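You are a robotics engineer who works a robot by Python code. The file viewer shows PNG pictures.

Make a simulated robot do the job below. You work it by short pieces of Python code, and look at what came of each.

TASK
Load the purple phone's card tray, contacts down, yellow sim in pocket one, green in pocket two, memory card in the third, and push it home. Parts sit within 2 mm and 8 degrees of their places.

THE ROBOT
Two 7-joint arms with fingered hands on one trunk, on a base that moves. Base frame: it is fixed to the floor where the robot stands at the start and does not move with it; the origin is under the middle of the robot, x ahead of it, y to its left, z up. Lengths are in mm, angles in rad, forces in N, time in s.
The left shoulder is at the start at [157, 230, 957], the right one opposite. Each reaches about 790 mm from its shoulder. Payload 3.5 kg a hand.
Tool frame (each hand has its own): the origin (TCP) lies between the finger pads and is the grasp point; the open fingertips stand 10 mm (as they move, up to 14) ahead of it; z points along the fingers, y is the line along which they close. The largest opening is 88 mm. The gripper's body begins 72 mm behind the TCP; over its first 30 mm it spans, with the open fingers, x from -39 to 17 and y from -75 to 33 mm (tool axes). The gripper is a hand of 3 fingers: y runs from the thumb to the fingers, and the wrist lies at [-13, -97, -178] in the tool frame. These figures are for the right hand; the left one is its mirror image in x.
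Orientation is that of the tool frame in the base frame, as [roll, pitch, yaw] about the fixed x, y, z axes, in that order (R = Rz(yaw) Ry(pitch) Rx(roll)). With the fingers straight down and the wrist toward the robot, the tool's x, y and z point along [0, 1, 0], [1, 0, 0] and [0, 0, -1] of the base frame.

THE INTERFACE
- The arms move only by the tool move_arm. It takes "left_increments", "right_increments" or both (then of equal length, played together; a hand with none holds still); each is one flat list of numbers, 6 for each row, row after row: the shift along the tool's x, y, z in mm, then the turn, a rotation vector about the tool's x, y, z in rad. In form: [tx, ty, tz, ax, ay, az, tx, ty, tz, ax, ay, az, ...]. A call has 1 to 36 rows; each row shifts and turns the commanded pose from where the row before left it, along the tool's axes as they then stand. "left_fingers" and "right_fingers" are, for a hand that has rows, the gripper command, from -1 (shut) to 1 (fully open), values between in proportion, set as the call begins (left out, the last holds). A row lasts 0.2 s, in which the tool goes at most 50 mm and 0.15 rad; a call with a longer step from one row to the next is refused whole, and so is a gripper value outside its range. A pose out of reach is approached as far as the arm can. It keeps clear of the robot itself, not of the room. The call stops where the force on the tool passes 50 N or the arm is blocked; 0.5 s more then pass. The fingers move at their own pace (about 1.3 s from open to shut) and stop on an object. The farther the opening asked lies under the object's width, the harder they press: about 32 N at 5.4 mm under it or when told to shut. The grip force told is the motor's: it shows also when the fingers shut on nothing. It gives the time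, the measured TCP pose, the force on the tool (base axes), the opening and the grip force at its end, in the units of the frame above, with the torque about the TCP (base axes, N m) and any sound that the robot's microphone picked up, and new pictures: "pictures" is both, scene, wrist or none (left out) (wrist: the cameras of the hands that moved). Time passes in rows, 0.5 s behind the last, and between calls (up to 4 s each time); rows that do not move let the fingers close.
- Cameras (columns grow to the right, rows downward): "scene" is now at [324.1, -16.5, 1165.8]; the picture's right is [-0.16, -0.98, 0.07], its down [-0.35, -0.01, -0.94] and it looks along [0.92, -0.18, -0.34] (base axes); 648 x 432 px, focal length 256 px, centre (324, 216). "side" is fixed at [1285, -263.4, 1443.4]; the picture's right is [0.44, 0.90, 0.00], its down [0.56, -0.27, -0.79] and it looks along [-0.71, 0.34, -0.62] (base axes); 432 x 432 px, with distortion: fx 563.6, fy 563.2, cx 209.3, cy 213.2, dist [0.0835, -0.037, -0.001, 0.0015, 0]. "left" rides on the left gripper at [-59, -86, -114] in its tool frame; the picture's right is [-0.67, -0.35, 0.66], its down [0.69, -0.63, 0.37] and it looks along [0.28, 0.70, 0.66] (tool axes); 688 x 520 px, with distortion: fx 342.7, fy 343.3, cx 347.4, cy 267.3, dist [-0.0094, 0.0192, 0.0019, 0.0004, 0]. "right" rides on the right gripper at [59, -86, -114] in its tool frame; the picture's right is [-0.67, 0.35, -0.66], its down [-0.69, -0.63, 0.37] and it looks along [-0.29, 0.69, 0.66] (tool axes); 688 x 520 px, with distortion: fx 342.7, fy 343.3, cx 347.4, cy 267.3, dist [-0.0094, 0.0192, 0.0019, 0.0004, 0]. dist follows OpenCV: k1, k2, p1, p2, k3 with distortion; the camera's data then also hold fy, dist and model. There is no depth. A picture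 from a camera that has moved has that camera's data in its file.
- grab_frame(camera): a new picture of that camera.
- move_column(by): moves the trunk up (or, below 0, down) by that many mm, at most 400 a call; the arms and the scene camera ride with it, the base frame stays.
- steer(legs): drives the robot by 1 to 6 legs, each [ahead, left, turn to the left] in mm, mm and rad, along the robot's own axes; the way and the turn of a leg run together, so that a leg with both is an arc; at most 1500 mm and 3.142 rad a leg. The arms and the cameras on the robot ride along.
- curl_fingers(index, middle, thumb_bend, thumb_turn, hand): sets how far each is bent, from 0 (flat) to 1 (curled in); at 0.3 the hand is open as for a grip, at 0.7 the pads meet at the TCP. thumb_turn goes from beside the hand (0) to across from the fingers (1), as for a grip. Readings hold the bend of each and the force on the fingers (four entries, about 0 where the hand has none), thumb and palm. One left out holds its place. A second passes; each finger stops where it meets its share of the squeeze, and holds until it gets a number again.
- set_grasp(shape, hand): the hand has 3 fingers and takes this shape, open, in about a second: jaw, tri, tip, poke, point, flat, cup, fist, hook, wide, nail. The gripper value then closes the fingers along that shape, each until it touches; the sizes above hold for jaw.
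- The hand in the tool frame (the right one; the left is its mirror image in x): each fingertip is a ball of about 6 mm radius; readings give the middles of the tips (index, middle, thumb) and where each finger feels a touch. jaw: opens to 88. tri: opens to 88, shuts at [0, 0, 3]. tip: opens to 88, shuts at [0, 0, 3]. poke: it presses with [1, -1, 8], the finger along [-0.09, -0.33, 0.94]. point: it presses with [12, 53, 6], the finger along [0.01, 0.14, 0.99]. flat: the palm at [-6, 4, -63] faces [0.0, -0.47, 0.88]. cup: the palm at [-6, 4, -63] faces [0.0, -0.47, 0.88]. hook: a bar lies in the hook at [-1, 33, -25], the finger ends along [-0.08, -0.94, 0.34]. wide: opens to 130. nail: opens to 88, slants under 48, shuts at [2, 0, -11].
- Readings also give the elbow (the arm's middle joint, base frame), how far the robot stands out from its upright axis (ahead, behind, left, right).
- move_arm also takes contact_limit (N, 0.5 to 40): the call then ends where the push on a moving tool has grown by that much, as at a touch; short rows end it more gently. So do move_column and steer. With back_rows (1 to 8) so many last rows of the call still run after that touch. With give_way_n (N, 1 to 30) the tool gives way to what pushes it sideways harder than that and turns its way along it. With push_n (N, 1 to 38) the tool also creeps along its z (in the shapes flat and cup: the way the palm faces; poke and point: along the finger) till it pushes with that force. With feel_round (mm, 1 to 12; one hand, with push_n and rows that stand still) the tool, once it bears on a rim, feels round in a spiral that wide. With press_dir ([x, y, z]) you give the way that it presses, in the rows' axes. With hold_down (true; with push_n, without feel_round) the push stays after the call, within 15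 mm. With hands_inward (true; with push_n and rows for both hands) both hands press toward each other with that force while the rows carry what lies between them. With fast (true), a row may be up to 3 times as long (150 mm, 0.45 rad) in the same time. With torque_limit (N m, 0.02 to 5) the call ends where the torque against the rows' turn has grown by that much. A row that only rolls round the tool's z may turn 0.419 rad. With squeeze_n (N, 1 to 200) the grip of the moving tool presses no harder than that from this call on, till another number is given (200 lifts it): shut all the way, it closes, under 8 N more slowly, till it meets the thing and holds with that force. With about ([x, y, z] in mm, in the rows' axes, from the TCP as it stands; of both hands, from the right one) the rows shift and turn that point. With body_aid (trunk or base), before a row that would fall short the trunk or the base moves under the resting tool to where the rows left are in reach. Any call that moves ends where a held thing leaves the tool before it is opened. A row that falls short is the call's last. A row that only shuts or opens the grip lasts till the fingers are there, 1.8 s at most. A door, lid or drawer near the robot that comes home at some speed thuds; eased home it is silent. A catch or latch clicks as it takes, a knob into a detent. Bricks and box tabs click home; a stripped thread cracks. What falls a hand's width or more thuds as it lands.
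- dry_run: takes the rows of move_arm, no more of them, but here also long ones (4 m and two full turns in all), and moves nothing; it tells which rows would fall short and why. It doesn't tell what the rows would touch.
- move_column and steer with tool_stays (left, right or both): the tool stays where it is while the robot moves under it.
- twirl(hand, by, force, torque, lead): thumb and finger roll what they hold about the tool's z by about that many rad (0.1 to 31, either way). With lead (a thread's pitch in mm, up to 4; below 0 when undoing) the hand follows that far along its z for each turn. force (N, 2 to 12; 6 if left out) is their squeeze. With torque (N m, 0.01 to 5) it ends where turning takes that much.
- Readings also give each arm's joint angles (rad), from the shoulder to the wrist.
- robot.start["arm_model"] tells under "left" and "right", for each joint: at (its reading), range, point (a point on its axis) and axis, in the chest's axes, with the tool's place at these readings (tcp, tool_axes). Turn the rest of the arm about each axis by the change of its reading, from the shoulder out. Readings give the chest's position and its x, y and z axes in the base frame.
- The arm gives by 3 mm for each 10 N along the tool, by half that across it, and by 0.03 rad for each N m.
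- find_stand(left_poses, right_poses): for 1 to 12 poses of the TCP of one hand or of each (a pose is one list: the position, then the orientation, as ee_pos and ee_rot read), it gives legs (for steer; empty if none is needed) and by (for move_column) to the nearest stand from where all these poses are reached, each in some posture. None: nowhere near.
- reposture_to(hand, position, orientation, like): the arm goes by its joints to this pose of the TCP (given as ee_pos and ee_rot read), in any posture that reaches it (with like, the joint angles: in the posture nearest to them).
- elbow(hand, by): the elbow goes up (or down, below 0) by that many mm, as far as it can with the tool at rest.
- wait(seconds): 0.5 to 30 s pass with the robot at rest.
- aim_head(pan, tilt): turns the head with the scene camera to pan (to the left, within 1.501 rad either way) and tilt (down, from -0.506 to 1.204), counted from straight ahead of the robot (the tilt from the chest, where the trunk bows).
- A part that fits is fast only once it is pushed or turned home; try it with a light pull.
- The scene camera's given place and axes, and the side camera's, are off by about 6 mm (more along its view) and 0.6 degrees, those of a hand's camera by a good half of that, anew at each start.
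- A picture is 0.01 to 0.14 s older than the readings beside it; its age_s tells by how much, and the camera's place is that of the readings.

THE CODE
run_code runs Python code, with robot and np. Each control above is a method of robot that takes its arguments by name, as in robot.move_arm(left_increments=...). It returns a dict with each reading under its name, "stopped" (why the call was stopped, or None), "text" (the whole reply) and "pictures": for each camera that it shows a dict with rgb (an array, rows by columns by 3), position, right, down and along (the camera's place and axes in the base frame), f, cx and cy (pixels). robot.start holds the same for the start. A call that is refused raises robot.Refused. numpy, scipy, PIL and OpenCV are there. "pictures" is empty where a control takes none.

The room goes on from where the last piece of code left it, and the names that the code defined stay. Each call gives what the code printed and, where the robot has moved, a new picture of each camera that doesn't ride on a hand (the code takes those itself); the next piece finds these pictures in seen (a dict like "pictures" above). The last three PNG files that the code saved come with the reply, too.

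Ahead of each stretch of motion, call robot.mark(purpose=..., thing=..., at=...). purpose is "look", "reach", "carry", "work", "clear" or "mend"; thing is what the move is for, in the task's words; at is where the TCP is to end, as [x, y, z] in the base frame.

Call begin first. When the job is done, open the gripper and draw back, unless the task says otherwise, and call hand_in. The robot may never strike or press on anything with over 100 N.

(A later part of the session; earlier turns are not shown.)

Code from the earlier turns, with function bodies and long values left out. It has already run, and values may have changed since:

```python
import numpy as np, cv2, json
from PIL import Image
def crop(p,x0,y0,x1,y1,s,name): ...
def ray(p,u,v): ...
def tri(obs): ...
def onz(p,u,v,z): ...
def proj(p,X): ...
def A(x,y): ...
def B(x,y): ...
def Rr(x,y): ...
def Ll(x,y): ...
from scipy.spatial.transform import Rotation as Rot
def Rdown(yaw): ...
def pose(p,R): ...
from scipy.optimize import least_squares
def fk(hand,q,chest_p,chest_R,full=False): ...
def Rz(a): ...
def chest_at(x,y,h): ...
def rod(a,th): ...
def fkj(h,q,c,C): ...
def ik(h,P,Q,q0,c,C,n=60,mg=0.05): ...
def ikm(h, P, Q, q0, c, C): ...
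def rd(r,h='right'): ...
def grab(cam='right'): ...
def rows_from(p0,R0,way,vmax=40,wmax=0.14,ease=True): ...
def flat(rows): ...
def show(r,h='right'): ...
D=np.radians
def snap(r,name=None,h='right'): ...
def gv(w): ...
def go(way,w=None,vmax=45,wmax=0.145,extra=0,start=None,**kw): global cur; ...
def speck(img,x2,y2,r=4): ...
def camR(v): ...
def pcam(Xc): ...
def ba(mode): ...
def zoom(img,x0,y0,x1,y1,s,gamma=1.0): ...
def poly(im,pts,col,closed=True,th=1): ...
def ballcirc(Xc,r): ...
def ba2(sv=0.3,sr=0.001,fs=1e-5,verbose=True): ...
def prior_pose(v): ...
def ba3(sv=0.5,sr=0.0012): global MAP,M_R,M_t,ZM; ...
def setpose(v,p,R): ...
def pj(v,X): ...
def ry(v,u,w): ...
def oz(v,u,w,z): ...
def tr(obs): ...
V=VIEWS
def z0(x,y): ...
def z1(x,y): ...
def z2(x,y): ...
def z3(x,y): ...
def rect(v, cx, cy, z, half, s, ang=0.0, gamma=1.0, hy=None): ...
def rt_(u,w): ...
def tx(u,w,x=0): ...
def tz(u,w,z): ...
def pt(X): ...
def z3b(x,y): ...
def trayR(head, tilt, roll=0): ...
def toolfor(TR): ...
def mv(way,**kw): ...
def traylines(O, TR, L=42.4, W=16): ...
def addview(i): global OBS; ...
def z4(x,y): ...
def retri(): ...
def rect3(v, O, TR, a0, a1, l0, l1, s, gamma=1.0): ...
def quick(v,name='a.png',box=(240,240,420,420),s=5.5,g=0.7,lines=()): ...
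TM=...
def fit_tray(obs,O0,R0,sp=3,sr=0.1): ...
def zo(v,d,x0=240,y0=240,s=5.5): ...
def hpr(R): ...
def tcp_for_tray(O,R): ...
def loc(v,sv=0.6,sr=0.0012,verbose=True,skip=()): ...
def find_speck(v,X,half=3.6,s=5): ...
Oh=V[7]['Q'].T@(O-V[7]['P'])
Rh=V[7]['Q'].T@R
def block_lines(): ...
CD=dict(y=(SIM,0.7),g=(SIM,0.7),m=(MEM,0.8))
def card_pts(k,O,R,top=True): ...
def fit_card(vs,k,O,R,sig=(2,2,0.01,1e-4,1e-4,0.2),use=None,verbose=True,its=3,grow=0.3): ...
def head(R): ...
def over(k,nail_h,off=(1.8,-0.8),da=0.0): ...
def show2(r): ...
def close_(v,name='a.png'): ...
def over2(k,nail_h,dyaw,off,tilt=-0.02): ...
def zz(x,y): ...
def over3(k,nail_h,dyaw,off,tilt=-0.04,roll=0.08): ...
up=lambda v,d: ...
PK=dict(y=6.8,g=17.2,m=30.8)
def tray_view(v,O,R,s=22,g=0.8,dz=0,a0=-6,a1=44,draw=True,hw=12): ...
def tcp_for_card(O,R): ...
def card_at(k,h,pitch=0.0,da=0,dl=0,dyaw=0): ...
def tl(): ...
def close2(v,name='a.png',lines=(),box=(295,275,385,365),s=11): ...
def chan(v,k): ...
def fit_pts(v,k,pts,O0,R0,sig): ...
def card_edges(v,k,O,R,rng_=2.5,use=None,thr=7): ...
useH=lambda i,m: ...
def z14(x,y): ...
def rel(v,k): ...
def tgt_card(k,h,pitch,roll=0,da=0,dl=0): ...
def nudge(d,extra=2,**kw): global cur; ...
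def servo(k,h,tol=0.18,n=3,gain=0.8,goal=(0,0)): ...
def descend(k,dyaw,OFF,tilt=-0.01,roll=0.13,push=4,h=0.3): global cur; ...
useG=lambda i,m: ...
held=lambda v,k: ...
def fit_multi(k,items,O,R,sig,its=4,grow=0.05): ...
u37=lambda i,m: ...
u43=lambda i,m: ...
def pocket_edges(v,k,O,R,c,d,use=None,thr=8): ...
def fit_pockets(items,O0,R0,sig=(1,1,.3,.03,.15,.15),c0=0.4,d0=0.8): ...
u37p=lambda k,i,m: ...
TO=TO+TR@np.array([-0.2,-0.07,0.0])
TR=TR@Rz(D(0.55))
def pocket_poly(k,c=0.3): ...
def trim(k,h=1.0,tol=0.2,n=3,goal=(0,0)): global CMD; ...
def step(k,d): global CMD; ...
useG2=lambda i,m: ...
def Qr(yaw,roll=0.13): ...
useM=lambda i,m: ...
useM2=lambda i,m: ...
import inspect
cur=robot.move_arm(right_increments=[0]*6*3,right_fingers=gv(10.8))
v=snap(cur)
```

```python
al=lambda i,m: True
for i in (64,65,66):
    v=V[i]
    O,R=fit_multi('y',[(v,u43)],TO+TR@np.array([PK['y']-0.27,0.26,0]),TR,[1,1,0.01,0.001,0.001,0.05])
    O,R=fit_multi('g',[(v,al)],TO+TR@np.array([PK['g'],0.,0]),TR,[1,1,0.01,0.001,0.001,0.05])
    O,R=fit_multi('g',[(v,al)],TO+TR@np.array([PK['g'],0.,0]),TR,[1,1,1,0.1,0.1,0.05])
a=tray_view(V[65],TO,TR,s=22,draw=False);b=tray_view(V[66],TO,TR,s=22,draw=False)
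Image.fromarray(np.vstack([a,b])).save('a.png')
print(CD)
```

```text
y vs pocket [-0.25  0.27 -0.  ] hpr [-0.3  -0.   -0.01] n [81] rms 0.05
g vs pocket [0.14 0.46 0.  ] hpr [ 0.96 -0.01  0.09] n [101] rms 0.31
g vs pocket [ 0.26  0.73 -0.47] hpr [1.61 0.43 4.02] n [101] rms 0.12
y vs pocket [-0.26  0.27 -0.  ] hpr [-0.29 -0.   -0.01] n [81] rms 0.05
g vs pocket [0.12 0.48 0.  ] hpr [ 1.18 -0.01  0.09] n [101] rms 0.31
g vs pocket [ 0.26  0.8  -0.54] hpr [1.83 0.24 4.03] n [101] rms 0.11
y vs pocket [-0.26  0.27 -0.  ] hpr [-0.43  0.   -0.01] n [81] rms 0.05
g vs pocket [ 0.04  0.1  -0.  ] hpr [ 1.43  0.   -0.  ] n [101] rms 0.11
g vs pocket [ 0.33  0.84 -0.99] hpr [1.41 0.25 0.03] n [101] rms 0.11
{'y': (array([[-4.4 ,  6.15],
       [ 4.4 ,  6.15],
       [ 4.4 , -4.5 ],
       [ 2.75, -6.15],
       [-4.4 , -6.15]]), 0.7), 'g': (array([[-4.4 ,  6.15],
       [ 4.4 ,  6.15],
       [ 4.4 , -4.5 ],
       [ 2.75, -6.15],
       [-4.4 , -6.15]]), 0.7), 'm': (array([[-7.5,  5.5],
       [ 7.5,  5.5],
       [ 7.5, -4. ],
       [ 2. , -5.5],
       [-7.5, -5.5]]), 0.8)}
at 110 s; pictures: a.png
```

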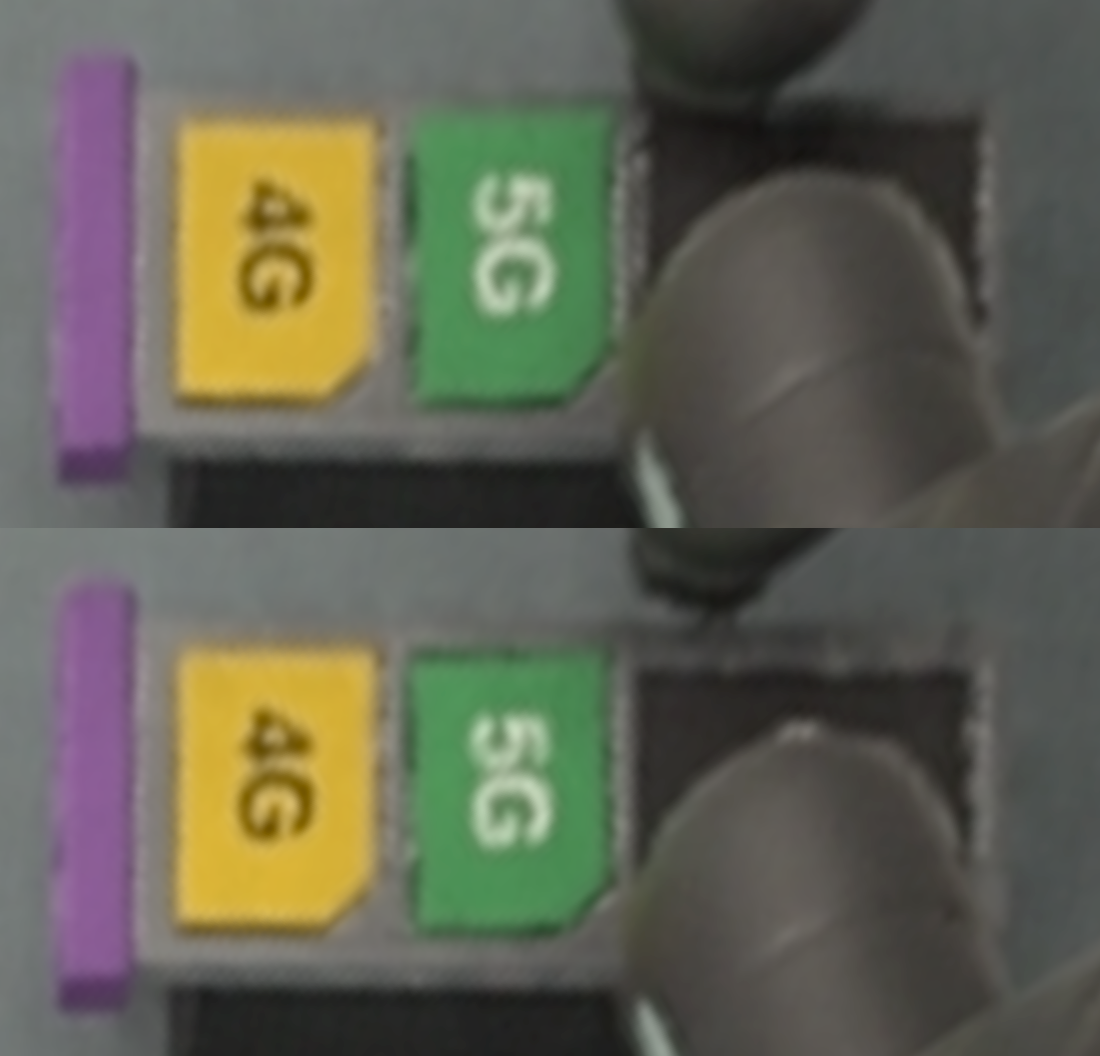

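```python
v=V[66]
im,T=zoom(v['rgb'],0,0,688,520,2,0.7)
Oh_=np.array([7.0,-2,-11.8])
pts=[np.array([[Oh_[0]-s,Oh_[1]+l,Oh_[2]] for s,l in [(0,8),(40,8),(40,-8),(0,-8)]])]
poly(im,T(pj(v,v['P']+pts[0]@v['Q'].T)),(255,0,0))
Image.fromarray(im).save('a.png')
print(Oh,Rh)
for i,v in enumerate(V):
    if 'P' in v:
        print(i,v['P'].round(0),np.degrees(np.arctan2(v['Q'][1,1],v['Q'][0,1])).round(0),'cam',v['c'].round(0),'slot px',pj(v,np.array([918,15,853.]))[0].round(0))
```

```text
[ 32.83695798  -3.08667741 -12.09337705] [[-0.99993566  0.00645092  0.00933088]
 [ 0.00714604  0.99704474  0.07649004]
 [-0.00880987  0.07655179 -0.99702668]]
0 [800. -35. 951.] -70.0 cam [ 825.   61. 1063.] slot px [ 25. 227.]
1 [825. -60. 911.] -160.0 cam [ 922.  -84. 1023.] slot px [168. 714.]
2 [814. -56. 904.] 155.0 cam [ 865. -143. 1016.] slot px [365. 599.]
3 [798. -39. 891.] 110.0 cam [ 773. -135. 1004.] slot px [439. 465.]
4 [834. -17. 853.] 96.0 cam [ 722. -112.  884.] slot px [339. 383.]
5 [847. -18. 845.] 96.0 cam [ 735. -113.  875.] slot px [354. 375.]
6 [848. -17. 844.] 96.0 cam [ 735. -112.  874.] slot px [356. 375.]
7 [858. -10. 838.] 111.0 cam [ 839. -114.  945.] slot px [448. 408.]
8 [857. -11. 830.] 109.0 cam [ 834. -115.  935.] slot px [467. 399.]
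9 [857. -11. 829.] 109.0 cam [ 834. -115.  935.] slot px [467. 399.]
10 [793. -73. 829.] -165.0 cam [ 887. -105.  941.] slot px [ 194. 3245.]
11 [793. -70. 820.] -165.0 cam [ 887. -103.  932.] slot px [ 267. 4741.]
12 [791. -71. 818.] -165.0 cam [ 886. -103.  930.] slot px [ 268. 6040.]
13 [792. -71. 817.] -165.0 cam [ 889. -103.  928.] slot px [ 394. 6007.]
14 [791. -71. 818.] -165.0 cam [ 888. -103.  929.] slot px [ 347. 6424.]
15 [792. -72. 818.] -165.0 cam [ 888. -104.  928.] slot px [ 383. 6317.]
16 [797. -83. 823.] -111.0 cam [880. -24. 934.] slot px [-329937.  177499.]
17 [797. -84. 818.] -110.0 cam [879. -24. 928.] slot px [-3424804.  1775355.]
18 [797. -83. 818.] -110.0 cam [879. -21. 927.] slot px [-6304554.  3140229.]
19 [797. -83. 818.] -110.0 cam [879. -21. 927.] slot px [-6044130.  3030115.]
20 [798. -83. 820.] -110.0 cam [880. -21. 929.] slot px [-1190387.   607102.]
21 [800. -86. 822.] -102.0 cam [863. -10. 935.] slot px [-57270.  15748.]
22 [799. -85. 819.] -102.0 cam [862.  -9. 931.] slot px [-98484.  24448.]
23 [800. -86. 819.] -102.0 cam [857. -11. 936.] slot px [-34382.   9871.]
24 [800. -85. 818.] -102.0 cam [857. -10. 935.] slot px [-35004.   9573.]
25 [800. -85. 817.] -102.0 cam [856. -12. 935.] slot px [-30881.   8692.]
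26 [800. -85. 817.] -102.0 cam [856. -12. 935.] slot px [-31712.   8947.]
27 [800. -85. 817.] -102.0 cam [856. -12. 935.] slot px [-30518.   8574.]
28 [800. -85. 821.] -102.0 cam [857. -12. 939.] slot px [-18398.   5612.]
29 [834. -21. 841.] -160.0 cam [931. -29. 955.] slot px [227. 652.]
30 [833. -22. 838.] -159.0 cam [932. -27. 951.] slot px [229. 657.]
31 [834. -23. 837.] -159.0 cam [934. -27. 948.] slot px [236. 660.]
32 [834. -22. 836.] -159.0 cam [934. -26. 948.] slot px [234. 653.]
33 [833. -22. 837.] -159.0 cam [933. -26. 949.] slot px [229. 658.]
34 [834. -23. 836.] -159.0 cam [934. -26. 948.] slot px [235. 660.]
35 [833. -22. 836.] -159.0 cam [933. -25. 948.] slot px [231. 659.]
36 [833. -22. 836.] -159.0 cam [933. -25. 948.] slot px [232. 657.]
37 [834. -22. 851.] -159.0 cam [934. -26. 963.] slot px [211. 644.]
38 [ 879. -102.  825.] 92.0 cam [ 841. -187.  942.] slot px [474. 219.]
39 [ 877. -102.  818.] 92.0 cam [ 839. -187.  935.] slot px [485. 214.]
40 [ 877. -102.  817.] 92.0 cam [ 839. -187.  935.] slot px [486. 214.]
41 [ 877. -103.  818.] 92.0 cam [ 839. -188.  935.] slot px [485. 214.]
42 [ 877. -103.  822.] 92.0 cam [ 839. -188.  939.] slot px [480. 218.]
43 [841. -18. 841.] 109.0 cam [ 834. -110.  960.] slot px [489. 419.]
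44 [843. -18. 837.] 110.0 cam [ 838. -110.  956.] slot px [495. 416.]
45 [843. -18. 837.] 110.0 cam [ 838. -110.  956.] slot px [494. 416.]
46 [842. -18. 837.] 110.0 cam [ 837. -109.  956.] slot px [495. 419.]
47 [842. -19. 837.] 110.0 cam [ 837. -110.  956.] slot px [497. 418.]
48 [842. -19. 837.] 110.0 cam [ 837. -110.  956.] slot px [497. 418.]
49 [840. -27. 861.] 125.0 cam [ 857. -118.  980.] slot px [459. 462.]
50 [825. -96. 848.] -110.0 cam [892. -31. 966.] slot px [-1694.  2090.]
51 [ 819. -106.  827.] -54.0 cam [803. -14. 944.] slot px [-345.  -48.]
52 [ 821. -106.  818.] -55.0 cam [805. -14. 935.] slot px [-412. -114.]
53 [ 821. -105.  817.] -55.0 cam [806. -13. 934.] slot px [-408. -114.]
54 [ 822. -106.  817.] -55.0 cam [806. -13. 935.] slot px [-407. -111.]
55 [ 822. -106.  821.] -55.0 cam [806. -14. 939.] slot px [-383.  -78.]
56 [852. -15. 841.] 110.0 cam [ 842. -108.  958.] slot px [467. 407.]
57 [852. -14. 837.] 110.0 cam [ 842. -107.  954.] slot px [473. 407.]
58 [853. -15. 838.] 110.0 cam [ 842. -109.  955.] slot px [473. 405.]
59 [853. -14. 836.] 110.0 cam [ 843. -107.  954.] slot px [474. 405.]
60 [853. -14. 837.] 110.0 cam [ 843. -108.  954.] slot px [473. 404.]
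61 [854. -14. 837.] 110.0 cam [ 844. -108.  954.] slot px [471. 402.]
62 [854. -15. 837.] 110.0 cam [ 843. -108.  954.] slot px [472. 403.]
63 [854. -15. 837.] 110.0 cam [ 844. -108.  954.] slot px [473. 402.]
64 [853. -16. 837.] 110.0 cam [ 843. -109.  954.] slot px [474. 402.]
65 [853. -15. 836.] 110.0 cam [ 843. -108.  953.] slot px [474. 404.]
66 [853. -15. 836.] 110.0 cam [ 843. -108.  954.] slot px [474. 403.]
at 110 s; pictures: a.png
```

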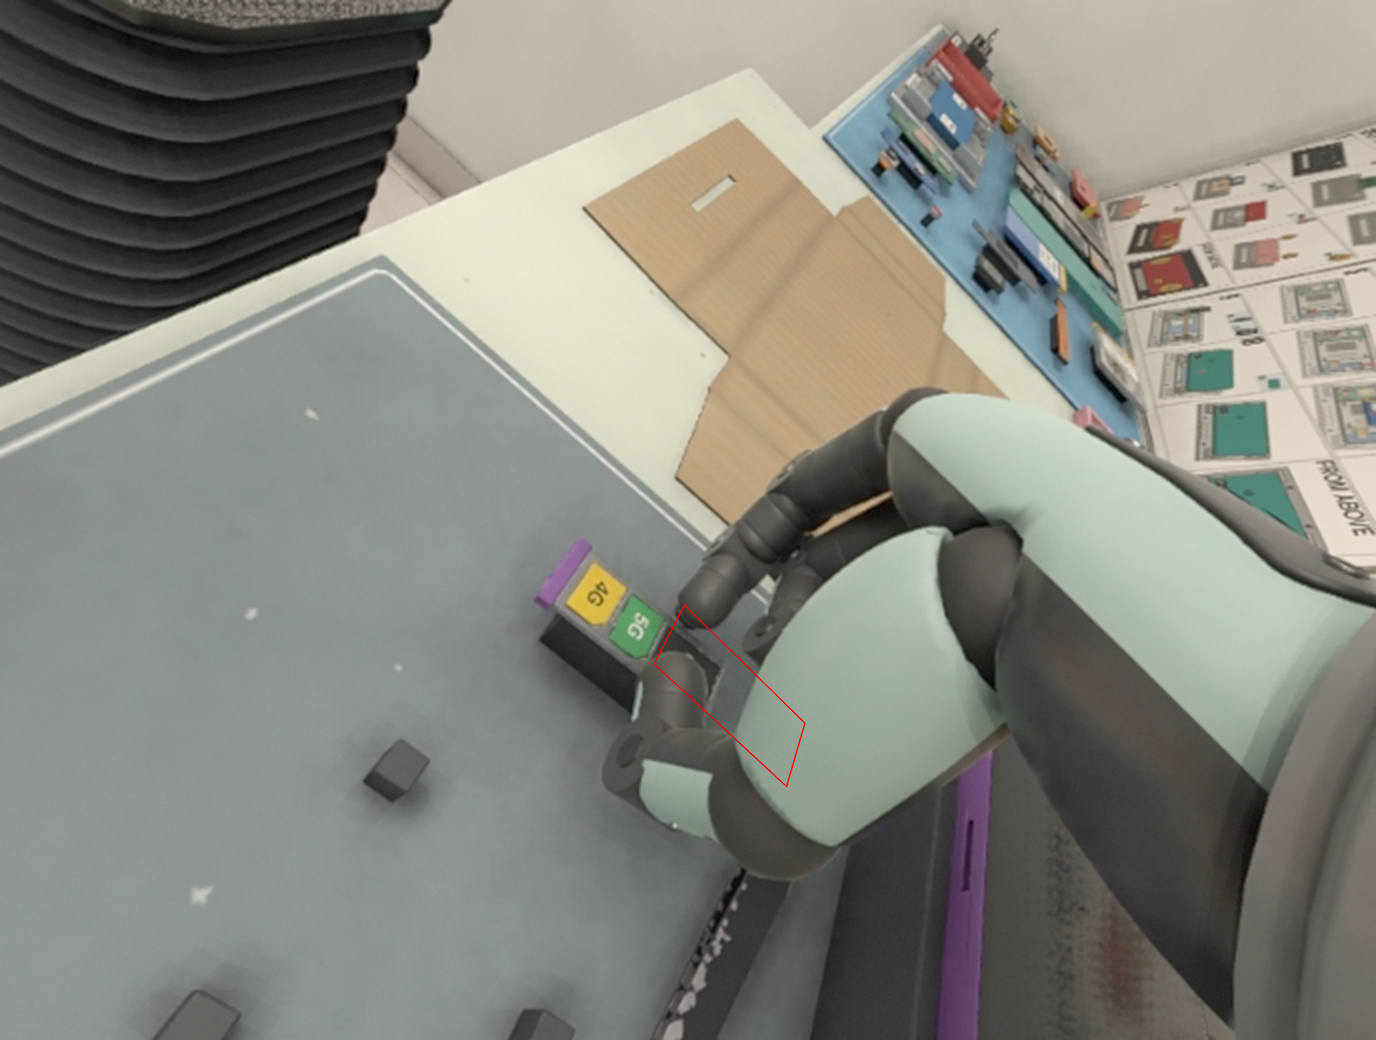

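```python
S0=np.array([918,8,853.])
ims=[]
for i in (0,3,4,6,7,49,66,38):
    v=V[i];u=pj(v,S0)[0]
    if i==66: u=np.array([484,428])
    x0=int(np.clip(u[0]-40,0,608));y0=int(np.clip(u[1]-40,0,440))
    im,T=zoom(v['rgb'],x0,y0,x0+80,y0+80,5,0.6)
    im=np.ascontiguousarray(im)
    cv2.putText(im,f'{i} {x0},{y0}',(5,20),cv2.FONT_HERSHEY_SIMPLEX,0.6,(255,255,0),1)
    ims.append(im)
Image.fromarray(np.vstack([np.hstack(ims[:4]),np.hstack(ims[4:])])).save('a.png')
print(MAP)
```

```text
{'s1': array([876.08849013,  -7.88228127, 823.52585112]), 's2': array([834.80787553,  -0.79447635, 823.52585112]), 's3': array([769.35663166, -41.40513064, 823.52585112]), 's4': array([824.08510805, -55.71956985, 823.52585112]), 's5': array([803.29374124, -70.88211886, 823.52585112]), 's6': array([838.1907409 , -95.71184333, 823.52585112]), 's7': array([ 823.81323692, -143.4226734 ,  823.52585112])}
at 110 s; pictures: a.png
```

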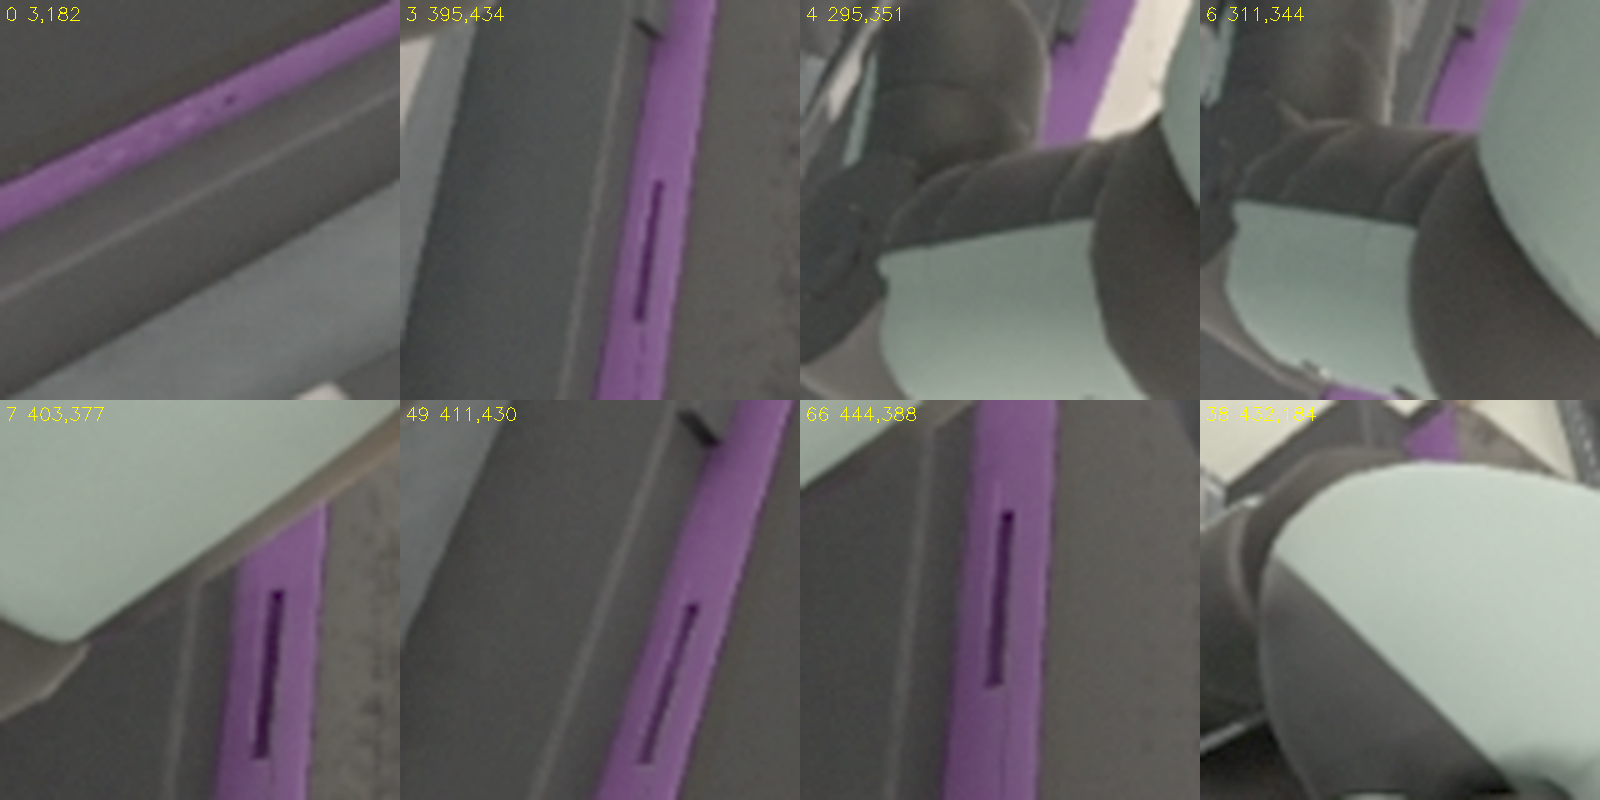

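```python
def sl(x,y,x0,y0,ox,oy): return ((x-ox+0.5)/5-0.5+x0,(y-oy+0.5)/5-0.5+y0)
L=[(V[3],*sl(660,181,395,434,400,0)),(V[7],*sl(278,591,403,377,0,400)),(V[49],*sl(694,603,411,430,400,400)),(V[66],*sl(1009,511,444,388,800,400))]
Rr=[(V[3],*sl(639,323,395,434,400,0)),(V[7],*sl(261,759,403,377,0,400)),(V[49],*sl(645,765,411,430,400,400)),(V[66],*sl(994,688,444,388,800,400))]
a,ra=tr(L);b,rb=tr(Rr);print(a,ra,b,rb,np.linalg.norm(a-b),np.degrees(np.arctan2(*(a-b)[[1,0]]))-90)
SC=(a+b)/2;print(SC)
def faceR(head):
    n=np.array([np.cos(head),np.sin(head),0]);l=np.array([-n[1],n[0],0])
    return np.column_stack([-l,[0,0,1],-n])   # picture right = right, up = up
ims=[]
for i in (0,3,7,49,43,66):
    im,T=rect3(V[i],SC,faceR(D(19.5)),-35,35,-9,7,16,0.6)
    cv2.putText(im,f'{i}',(5,20),cv2.FONT_HERSHEY_SIMPLEX,0.6,(255,255,0),1)
    ims.append(im)
Image.fromarray(np.vstack(ims)).save('a.png')
```

```text
[923.01  16.55 854.98] [0.1, 0.16, 0.14, 0.06] [927.99   1.02 855.23] [0.15, 0.07, 0.27, 0.2] 16.310849150182225 17.77947015069813
[925.5     8.785 855.105]
at 110 s; pictures: a.png
```

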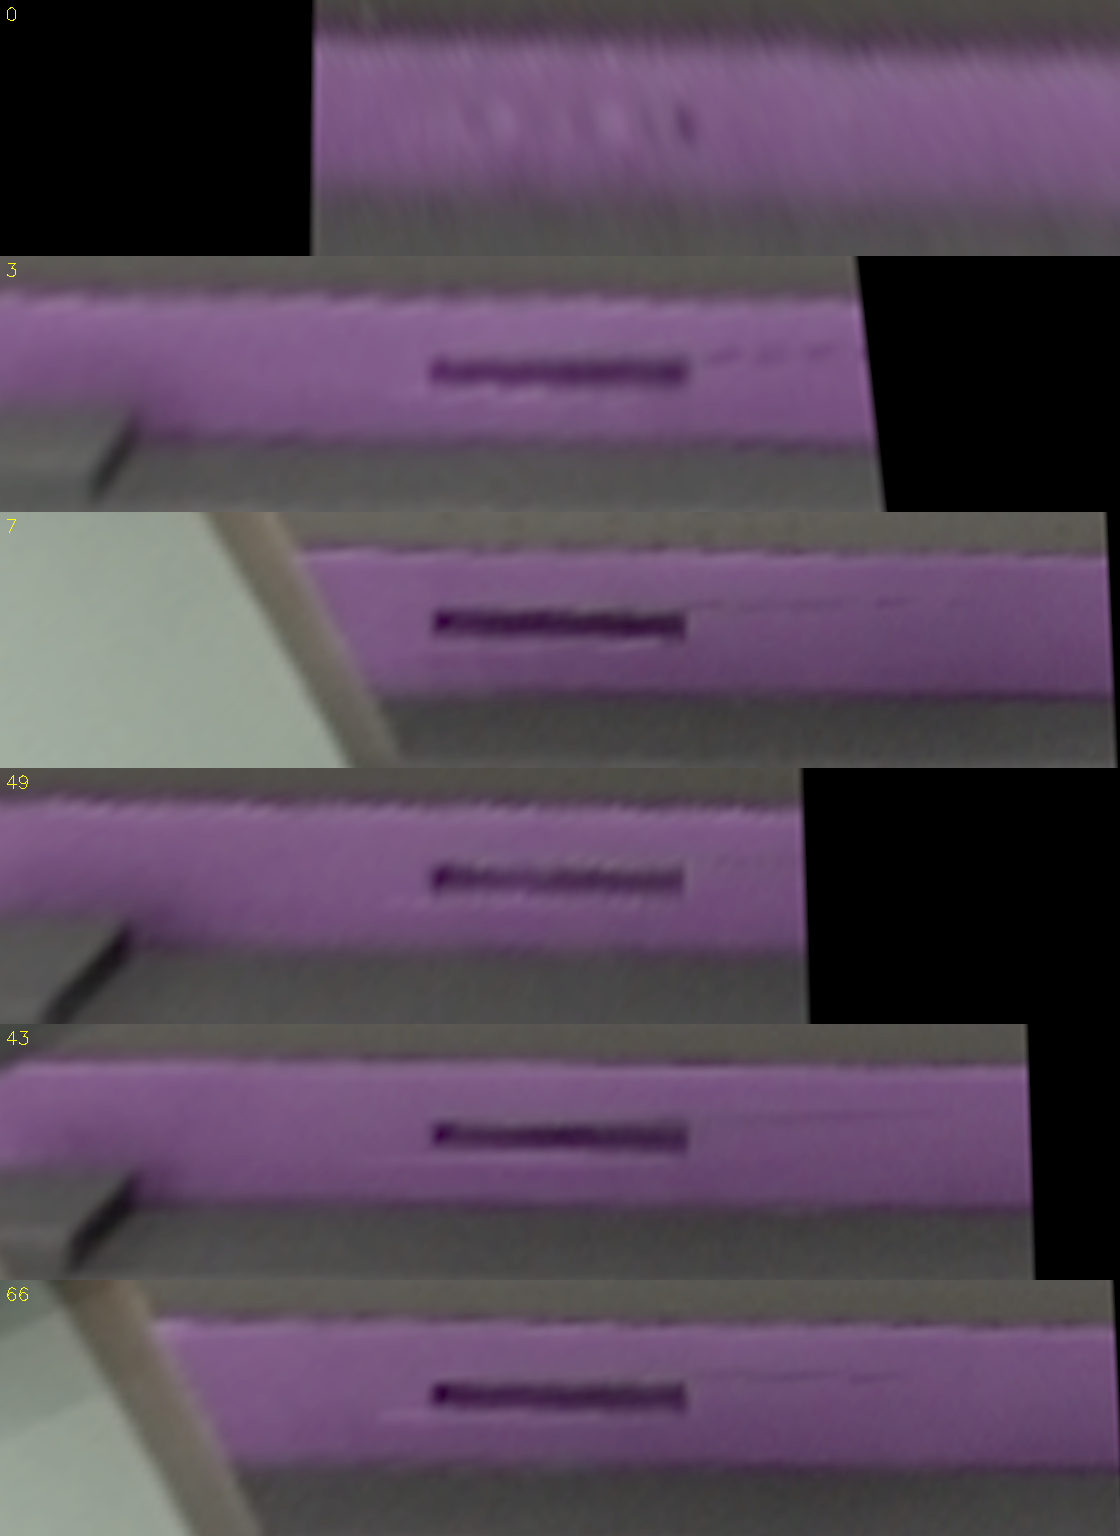

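```python
def Qt(phi,head,roll=0):
    a=np.array([np.cos(head),np.sin(head),0]);l=np.array([-a[1],a[0],0]);u=np.array([0,0,1.])
    return np.column_stack([np.cos(phi)*a+np.sin(phi)*u,-l,np.sin(phi)*a-np.cos(phi)*u])
PIN=np.array([2.2,0,-11.3])
v=V[-1]
hd=np.arctan2(TR[1,0],TR[0,0])
for phi in (20,30,40,50,60):
    Q=Qt(D(phi),hd);pin=TO+TR@[9,0,-0.8];P=pin-Q@PIN
    Ps=SC-TR[:,0]*12-Q@PIN
    way=[(v['P']+[0,0,25],v['Q']),(v['P']+[-10,-5,35],Qr(200,0)),(P+[0,0,25],Q),(P,Q),(P+[0,0,14],Q),(Ps,Q)]
    rows=rows_from(v['P'],v['Q'],way,50,0.4)
    r=robot.dry_run(right_increments=flat(rows));print(phi,len(rows),r['text'][:700]);print()
for i in (5,6,7,8,9): print(i,V[i]['tips'].tolist(),V[i]['w'],V[i]['bend'])
```

```text
20 14 every row is in reach
right fingertips at the last pose, as now bent (base frame): [[920.0, -6.0, 855.0], [896.0, 1.0, 880.0], [910.0, 15.0, 855.0]]

30 14 every row is in reach
right fingertips at the last pose, as now bent (base frame): [[920.0, -6.0, 855.0], [892.0, 0.0, 876.0], [910.0, 15.0, 855.0]]

40 14 every row is in reach
right fingertips at the last pose, as now bent (base frame): [[919.0, -6.0, 855.0], [888.0, -1.0, 872.0], [910.0, 15.0, 855.0]]

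50 14 right hand would fall short: row 11 (row 11: joint 3, 4, 5 at its end (1 is at the shoulder); short by 17.0 mm and 0.0 rad; another posture of the arm reaches the last pose; with body_aid the robot looks for a place from which the rows are in reach)
right fingertips at the last pose, as now bent (base frame): [[919.0, -6.0, 855.0], [886.0, -2.0, 867.0], [910.0, 15.0, 855.0]]

60 14 right hand would fall short: row 10, 11, 12, 13, 14 (row 10: joint 3, 4, 5 at its end (1 is at the shoulder); short by 3.0 mm and 0.122 rad; another posture of the arm reaches the last pose; with body_aid the robot looks for a place from which the rows are in reach)
right fingertips at the last pose, as now bent (base frame): [[919.0, -6.0, 855.0], [884.0, -3.0, 862.0], [910.0, 15.0, 855.0]]

5 [[0.0, 19.7, -10.6], [-6.9, -3.5, -40.1], [1.9, -21.3, -12.5]] 28.1 [0.68, 0.93, 0.5, 1.0]
6 [[2.0, 10.2, -10.0], [-7.0, -3.0, -46.0], [2.2, -14.1, -12.0]] 10.0 [0.73, 0.98, 0.5, 1.0]
7 [[3.3, 9.4, -10.0], [-7.6, -1.8, -48.7], [2.2, -14.1, -12.0]] 9.9 [0.74, 1.0, 0.5, 1.0]
8 [[3.3, 9.4, -10.0], [-7.6, -1.8, -48.7], [2.2, -14.1, -12.0]] 9.9 [0.74, 1.0, 0.5, 1.0]
9 [[1.2, 18.7, -11.7], [-7.1, -3.4, -39.8], [0.3, -17.9, -11.2]] 23.8 [0.7, 0.93, 0.5, 1.0]
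at 110 s; pictures: scene, side
```

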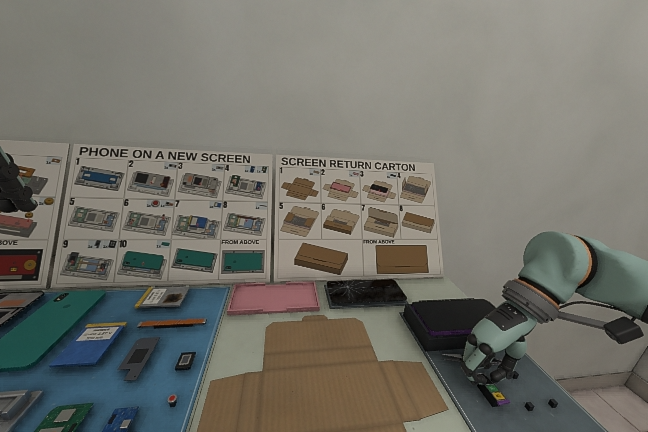

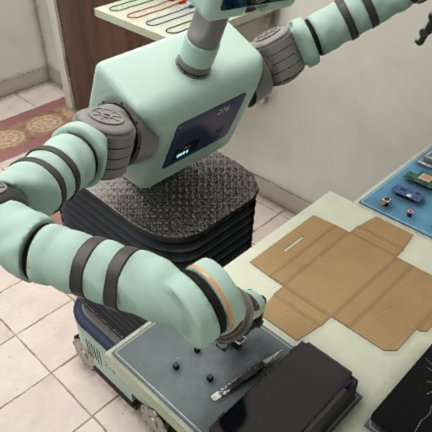

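```python
AM=robot.start['arm_model']['right'];print(AM)
```

```text
{'at': [2.77193, 1.42681, -1.19119, 1.95582, -2.15217, 2.40087, -2.86443], 'range': [[-1.15192, 2.96706], [-0.40143, 2.56563], [-2.56563, 2.56563], [0.03491, 2.51327], [-2.86234, 2.86234], [-2.86234, 2.86234], [-3.00197, 3.00197]], 'point': [[35.3, -173.0, -0.2], [42.3, -229.1, 36.6], [56.0, -296.3, 95.3], [86.8, -434.4, 254.3], [81.2, -366.4, 321.7], [61.8, -194.6, 410.6], [110.3, -194.6, 384.7]], 'axis': [[-0.0014, -0.9553, 0.2955], [0.9341, -0.1067, -0.3407], [0.1521, -0.7444, 0.6502], [-0.9873, -0.1451, 0.0649], [-0.0998, 0.8837, 0.4574], [0.3301, 0.8331, -0.4439], [0.8824, 0.0001, -0.4704]], 'slides': [False, False, False, False, False, False, False], 'tcp': [224.6, -181.9, 290.2], 'tool_axes': [[0.0003, 1.0, 0.0007], [0.9068, -0.0006, 0.4216], [0.4216, 0.0005, -0.9068]]}
at 110 s; pictures: none, as the robot has not moved
```

```python
def fk(q,r=None):
    r=r or cur
    Cp=np.array(r['chest position']);Ca=np.array(r['chest axes']).T
    R=np.eye(3);t=np.zeros(3);pts=[]
    for i in range(7):
        ax=np.array(AM['axis'][i]);p=np.array(AM['point'][i])
        pts.append(R@p+t)
        Ri=Rot.from_rotvec(ax/np.linalg.norm(ax)*(q[i]-AM['at'][i])).as_matrix()
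        t=t+R@(p-Ri@p);R=R@Ri
    P=R@np.array(AM['tcp'])+t;Q=R@np.array(AM['tool_axes']).T
    return Cp+Ca@P,Ca@Q,np.array(pts)@Ca.T+Cp
q0=np.array(cur['right_joint angles']);P_,Q_,pts=fk(q0);print(P_.round(1),V[-1]['P'].round(1),np.abs(Q_-V[-1]['Q']).max(),pts.round(0))
rg=np.array(AM['range'])
def ik(P,Q,q,wt=0.3):
    q1=q.copy()
    def f(x):
        p,R,_=fk(x);U,_,Vt=np.linalg.svd(R);R=U@Vt
        return np.r_[p-P,200*Rot.from_matrix(Q.T@R).as_rotvec(),wt*(x-q1)]
    s=least_squares(f,np.clip(q,rg[:,0]+1e-3,rg[:,1]-1e-3),bounds=(rg[:,0],rg[:,1]));return s.x,np.abs(s.fun[:6]).max()
v=V[-1]
for phi in (35,40,45,50):
    Q=Qt(D(phi),hd);pin=TO+TR@[9,0,-0.8];P=pin-Q@PIN
    Ps=SC-TR[:,0]*12-Q@PIN
    way=[(v['P']+[0,0,25],v['Q']),(v['P']+[-10,-5,35],Qr(200,0)),(P+[0,0,25],Q),(P,Q),(P+[0,0,14],Q),(Ps,Q)]
    q=q0.copy();p0,R0=v['P'],v['Q']
    for k,(p1,R1) in enumerate(way):
        rv=Rot.from_matrix(R0.T@R1).as_rotvec()
        for t in np.linspace(0,1,7)[1:]:
            q,e=ik(p0+(p1-p0)*t,R0@Rot.from_rotvec(rv*t).as_matrix(),q)
        p0,R0=p1,R1
        if k in(1,3,5): print(phi,k,q.round(2),round(e,2),'elbow',fk(q)[2][3].round(0),'wrist',fk(q)[2][5].round(0))
```

```text
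[849.2 -16.5 840.3] [853.2 -14.7 836.3] 0.004817756480935367 [[ 417.  -21.  934.]
 [ 463.  -69.  949.]
 [ 522. -134.  968.]
 [ 682. -266. 1014.]
 [ 770. -227. 1018.]
 [ 915.  -98. 1014.]
 [ 899.  -68.  971.]]
35 1 [ 2.39  1.24 -1.99  1.39 -1.87  2.65 -0.59] 0.0 elbow [ 719. -165. 1080.] wrist [ 932.   26. 1048.]
35 3 [ 2.55  1.48 -2.15  2.42 -2.75  2.05 -0.68] 0.0 elbow [ 681. -229. 1088.] wrist [702.  32. 969.]
35 5 [ 2.48  1.36 -2.07  2.09 -2.65  1.9  -0.78] 0.0 elbow [ 700. -197. 1088.] wrist [780.  58. 983.]
40 1 [ 2.39  1.24 -1.99  1.39 -1.87  2.65 -0.59] 0.0 elbow [ 719. -165. 1080.] wrist [ 932.   26. 1048.]
40 3 [ 2.54  1.48 -2.18  2.46 -2.85  2.06 -0.59] 0.0 elbow [ 681. -229. 1086.] wrist [692.  28. 959.]
40 5 [ 2.47  1.37 -2.09  2.14 -2.73  1.89 -0.68] 0.0 elbow [ 700. -201. 1086.] wrist [770.  54. 973.]
45 1 [ 2.39  1.24 -1.99  1.39 -1.87  2.65 -0.59] 0.0 elbow [ 719. -165. 1080.] wrist [ 932.   26. 1048.]
45 3 [ 2.7   1.39 -2.42  2.49 -2.86  1.95 -0.36] 0.0 elbow [ 677. -211. 1113.] wrist [683.  24. 948.]
45 5 [ 2.62  1.31 -2.31  2.17 -2.72  1.77 -0.46] 0.0 elbow [ 694. -186. 1110.] wrist [760.  51. 962.]
50 1 [ 2.39  1.24 -1.99  1.39 -1.87  2.65 -0.59] 0.0 elbow [ 719. -165. 1080.] wrist [ 932.   26. 1048.]
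50 3 [ 2.79  1.29 -2.57  2.5  -2.86  1.87 -0.16] 2.73 elbow [ 676. -186. 1134.] wrist [676.  25. 940.]
50 5 [ 2.69  1.25 -2.45  2.21 -2.76  1.71 -0.27] 0.0 elbow [ 690. -172. 1125.] wrist [752.  48. 951.]
at 110 s; pictures: none, as the robot has not moved
```

```python
ims=[]
for i in (7,9):
    v=V[i];im,T=zoom(v['rgb'],270,260,400,390,6,0.6)
    if i==7:
        O=v['P']+v['Q']@Oh;R=v['Q']@Rh
        poly(im,T(pj(v,O+np.array([(0,7.9,0),(40,7.9,0),(40,-7.9,0),(0,-7.9,0)])@R.T)),(255,0,0))
    for t in v['tips'][[0,2]]:
        X=v['P']+v['Q']@t;u=T(pj(v,X))[0];r=6*342.7/np.linalg.norm(X-v['c'])*6
        cv2.circle(im,(int(u[0]),int(u[1])),int(r),(0,255,255),1)
    ims.append(im)
Image.fromarray(np.hstack(ims)).save('a.png')
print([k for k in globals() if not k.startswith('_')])
```

```text
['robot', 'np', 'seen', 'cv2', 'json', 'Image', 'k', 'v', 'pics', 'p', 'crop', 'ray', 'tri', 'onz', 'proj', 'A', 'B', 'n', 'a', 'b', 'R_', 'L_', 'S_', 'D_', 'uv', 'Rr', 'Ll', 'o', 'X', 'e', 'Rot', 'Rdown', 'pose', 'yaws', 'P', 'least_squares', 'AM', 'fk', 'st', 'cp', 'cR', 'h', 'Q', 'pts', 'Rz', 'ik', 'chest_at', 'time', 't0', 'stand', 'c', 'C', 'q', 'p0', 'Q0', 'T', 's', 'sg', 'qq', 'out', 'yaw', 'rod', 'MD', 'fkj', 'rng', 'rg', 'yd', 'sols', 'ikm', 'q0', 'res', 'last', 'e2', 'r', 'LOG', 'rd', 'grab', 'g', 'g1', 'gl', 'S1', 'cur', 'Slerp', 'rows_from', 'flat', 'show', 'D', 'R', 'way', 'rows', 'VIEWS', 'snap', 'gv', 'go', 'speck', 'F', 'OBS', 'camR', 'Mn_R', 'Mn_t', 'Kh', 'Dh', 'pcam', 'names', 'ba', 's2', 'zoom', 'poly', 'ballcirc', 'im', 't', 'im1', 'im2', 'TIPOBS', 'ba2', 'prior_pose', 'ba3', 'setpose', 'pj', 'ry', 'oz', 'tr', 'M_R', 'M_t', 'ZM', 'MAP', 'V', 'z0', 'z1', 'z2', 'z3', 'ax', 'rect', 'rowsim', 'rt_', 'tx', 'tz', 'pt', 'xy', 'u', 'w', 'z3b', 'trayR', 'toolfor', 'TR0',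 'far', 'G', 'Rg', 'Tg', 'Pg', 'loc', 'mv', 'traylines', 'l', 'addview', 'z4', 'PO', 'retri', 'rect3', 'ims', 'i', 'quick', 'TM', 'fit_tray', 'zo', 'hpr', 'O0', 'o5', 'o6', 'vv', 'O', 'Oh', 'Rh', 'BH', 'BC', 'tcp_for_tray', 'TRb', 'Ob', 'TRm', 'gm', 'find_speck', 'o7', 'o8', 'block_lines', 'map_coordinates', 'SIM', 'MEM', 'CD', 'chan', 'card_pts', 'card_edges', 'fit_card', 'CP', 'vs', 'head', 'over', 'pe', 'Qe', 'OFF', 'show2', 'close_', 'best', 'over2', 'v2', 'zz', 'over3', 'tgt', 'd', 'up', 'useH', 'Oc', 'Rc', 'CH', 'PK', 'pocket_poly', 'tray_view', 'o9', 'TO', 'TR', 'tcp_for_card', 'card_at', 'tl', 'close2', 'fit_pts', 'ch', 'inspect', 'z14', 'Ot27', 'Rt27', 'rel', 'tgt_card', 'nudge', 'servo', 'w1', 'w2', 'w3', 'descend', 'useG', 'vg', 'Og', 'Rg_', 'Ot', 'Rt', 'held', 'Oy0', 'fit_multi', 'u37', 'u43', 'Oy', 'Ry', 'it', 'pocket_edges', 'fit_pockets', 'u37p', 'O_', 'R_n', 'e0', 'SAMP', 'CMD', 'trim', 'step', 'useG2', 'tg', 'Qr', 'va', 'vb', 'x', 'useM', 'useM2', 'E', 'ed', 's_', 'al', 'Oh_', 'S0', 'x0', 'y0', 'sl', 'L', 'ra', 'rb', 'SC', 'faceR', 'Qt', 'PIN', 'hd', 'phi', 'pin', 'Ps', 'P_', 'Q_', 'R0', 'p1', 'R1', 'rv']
at 110 s; pictures: a.png
```

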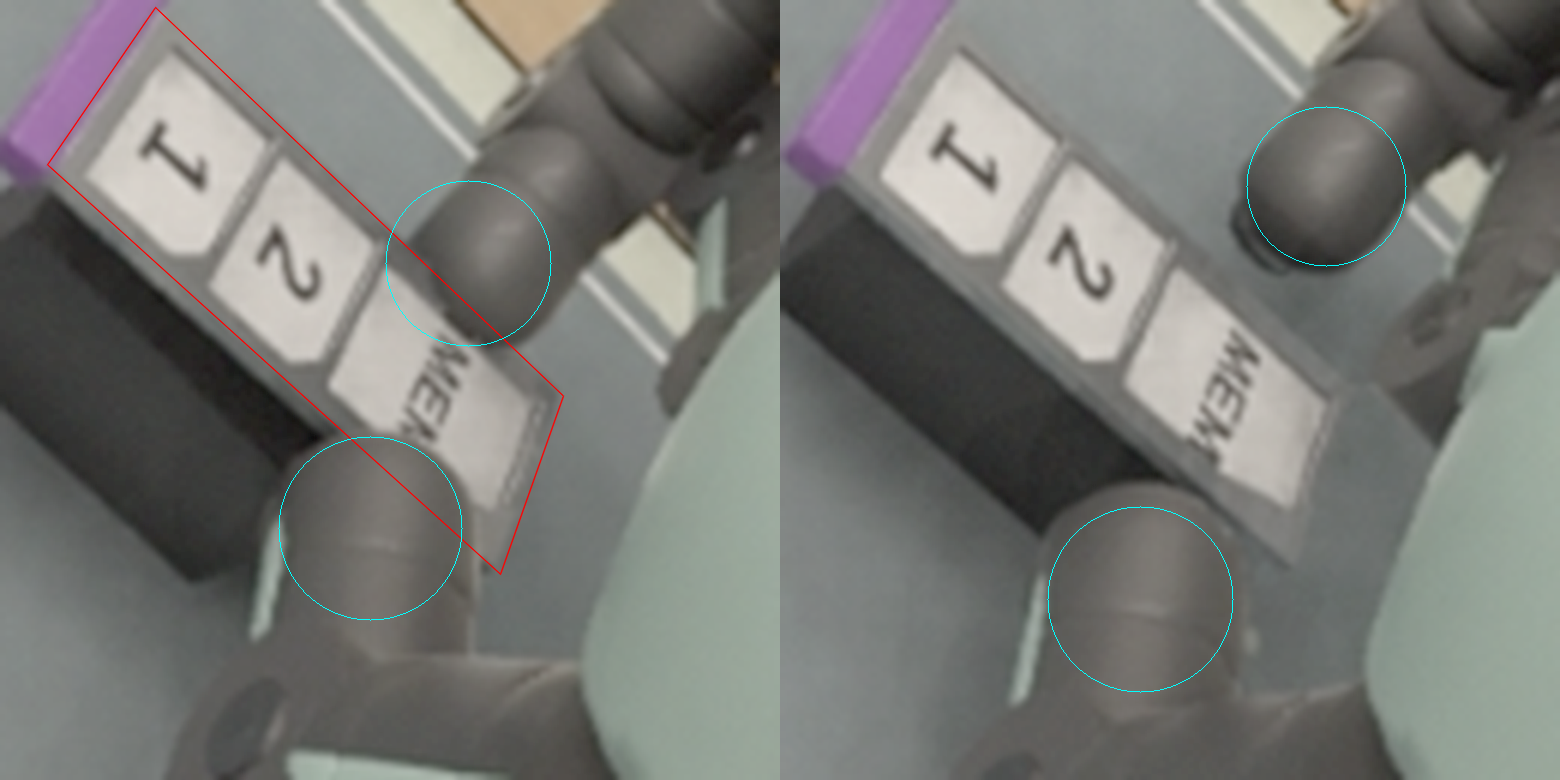

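```python
seen_=set();dat=[]
for i,v in enumerate(V):
    if i<4: continue
    key=tuple(v['tips'].ravel())
    if key in seen_: continue
    seen_.add(key);dat.append((i,v['w'],*v['tips'][0],*v['tips'][2]))
dat=np.array(dat);np.set_printoptions(linewidth=200,suppress=True)
print(dat[np.argsort(dat[:,1])])
print(TM)
```

```text
[[ 20.    0.    3.    3.3 -10.9   2.5  -5.7 -12. ]
 [ 15.    0.    2.8   2.  -11.1   2.7  -6.  -12. ]
 [ 19.    0.1   4.3   4.1 -11.2   2.5  -5.7 -12. ]
 [ 18.    1.4   4.4   4.2 -12.6   1.9  -6.6 -13.6]
 [ 22.    3.6   3.6   7.8  -9.9   2.1  -8.3 -11.2]
 [ 21.    4.4   3.6   7.8  -9.9   1.4  -9.2 -10.8]
 [ 28.    7.    3.2   8.6 -10.7   2.1  -9.2 -11.7]
 [ 27.    7.5   3.2   8.6 -10.7   1.6  -9.2 -13.4]
 [ 26.    7.9   3.2   8.6 -10.7   1.6  -9.2 -13.4]
 [ 36.    8.    3.2   8.6 -10.7   2.4  -8.8 -13. ]
 [ 54.    8.    3.4   8.9 -10.7   2.  -10.5 -11.6]
 [ 56.    8.1   3.4   8.9 -10.7   2.  -10.5 -11.6]
 [ 42.    8.3   2.2   9.9  -9.4   2.6 -11.1 -12.3]
 [ 25.    8.3   3.4   8.9 -12.3   1.6  -9.2 -13.4]
 [ 37.    8.6   3.3   9.9 -11.4   1.9 -11.6 -12.3]
 [ 41.    8.7   2.3   9.6 -10.4   2.6 -11.1 -12.3]
 [ 23.    8.9   2.9  10.9 -10.2   2.2 -12.4 -12.6]
 [ 53.    9.6   3.4   8.9 -10.7   2.2 -11.  -12.3]
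 [  7.    9.9   3.3   9.4 -10.    2.2 -14.1 -12. ]
 [  6.   10.    2.   10.2 -10.    2.2 -14.1 -12. ]
 [ 40.   10.    3.9   9.4 -11.5   2.6 -11.1 -12.3]
 [ 24.   10.2   2.3  11.5 -10.4   2.1 -11.2 -12.2]
 [ 16.   10.6   2.1  12.4  -9.6   2.6 -13.4 -11.7]
 [ 66.   10.9   2.9  12.3 -11.3   1.9 -11.2 -12. ]
 [ 48.   11.    2.2  11.5 -10.3   1.7 -14.  -12. ]
 [ 38.   11.5   2.   12.9 -10.6   2.1 -13.6 -12.2]
 [ 17.   12.1   1.2  11.6 -10.3   2.6 -13.4 -11.7]
 [ 13.   12.5   2.9  11.5 -12.2   2.3 -10.5 -12.7]
 [ 39.   12.7   1.5  11.9  -9.6   2.1 -13.6 -12.2]
 [ 49.   12.8   1.7  12.1 -10.1   1.7 -14.  -12. ]
 [ 14.   13.2   2.3  11.5 -10.4   2.2 -13.3 -11.2]
 [ 52.   13.4   2.   11.9 -10.    1.7 -14.  -12. ]
 [ 10.   21.2   2.1  17.5  -9.7   0.9 -16.7 -12.1]
 [ 12.   21.5   2.5  17.1 -10.5   0.9 -16.7 -12.1]
 [  9.   23.8   1.2  18.7 -11.7   0.3 -17.9 -11.2]
 [  4.   28.1   0.   19.7 -10.6   1.9 -21.3 -12.5]]
{'p1NL': (2, 6.55, 0), 'p1FL': (11.6, 6.55, 0), 'p2NL': (12.4, 6.55, 0), 'p2FL': (22, 6.55, 0), 'memNL': (22.9, 5.9, 0), 'memFL': (38.7, 5.9, 0), 'p1cut': (9.8, -6.55, 0), 'p2cut': (20.2, -6.55, 0), 'capOL': (-3, 9, 0.7), 'capIL': (0, 9, 0.7), 'capOR': (-3, -9, 0.7), 'capIR': (0, -9, 0.7), 'farL': (40.1, 8.05, 0), 'farR': (40.1, -8.05, 0)}
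at 110 s; pictures: none, as the robot has not moved
```

```python
PIN=np.array([2.2,-0.4,-11.3]);dl=np.array([0.015,1,0.062]);dl/=np.linalg.norm(dl)
ex=np.array([1.,0,0]);ex-=dl*(ex@dl);ex/=np.linalg.norm(ex);GF=np.column_stack([ex,dl,np.cross(ex,dl)])   # pinch frame in the tool
def Qg(phi,head): return Qt(phi,head)@GF.T
PHI=D(42);Q=Qg(PHI,hd);SP=8.0
pin=TO+TR@[SP,0,-0.8];Pg=pin-Q@PIN
v=V[-1];pin0=v['P']+v['Q']@PIN
way=[(v['P']+[0,0,7],v['Q'],7)]
for t in np.linspace(0,1,7)[1:]:
    yaw=np.pi*(t-1);ph=PHI*np.clip((t-0.3)/0.7,0,1)
    R=Rot.from_rotvec(TR[:,1]*-ph).as_matrix()@Rz(yaw)@Qg(0,hd)
    p=(pin0+[0,0,9])*(1-t)+(pin+[0,0,15])*t+[0,0,8*np.sin(np.pi*t)]
    way.append((p-R@PIN,R))
print(np.abs(way[-1][1]-Q).max(),Pg.round(1))
rows=rows_from(v['P'],v['Q'],way+[(Pg,Q)],45,0.145);print(len(rows))
r=robot.dry_run(right_increments=flat(rows));print(r['text'])
if 'every row' in r['text']:
    robot.mark(purpose="reach", thing="card tray", at=[float(x) for x in Pg.round(1)])
    v=mv(way,extra=1)
    im,T=zoom(v['rgb'],0,0,688,520,2,0.7);Image.fromarray(im).save('a.png')
    Image.fromarray(tray_view(v,TO,TR,s=22,draw=False)).save('b.png')
```

```text
8.499057578825742e-07 [841.5 -21.1 831.2]
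26
every row is in reach
right fingertips at the last pose, as now bent (base frame): [[840.0, -33.0, 842.0], [809.0, -27.0, 857.0], [832.0, -12.0, 841.0]]
t 115.8 stop None | pos [842.3 -22.  846.1] yaw -72.4 z [ 0.644  0.175 -0.745] | F [-0.3, 0.5, -0.1] w 11.8 g 0.1
   tips [[2.9, 12.3, -11.3], [-7.2, -2.4, -40.2], [1.7, -11.9, -11.6]] ff [0.0, 0.0, 0.1, 0.0, 0.1, 0.1] q [2.609, 1.443, -2.21, 2.47, -2.871, 2.164, -0.597]
    ["right joints allow a turn about the tool's z of: [3.491, -0.175]"]
view 67
loc ['s1', 's3'] d [-0.0741 -0.626  -0.4199  0.     -0.0002 -0.0004] res [ 0.04 -0.02 -0.03  0.02] 
   P [841.91 -21.91 845.4 ] yaw -72.54 z [ 0.6439  0.1736 -0.7451]
   err [ 0.4  -0.8  -0.75] rot deg [-0.13  0.21  0.11]
at 116 s; pictures: scene, side, a.png, b.png
```

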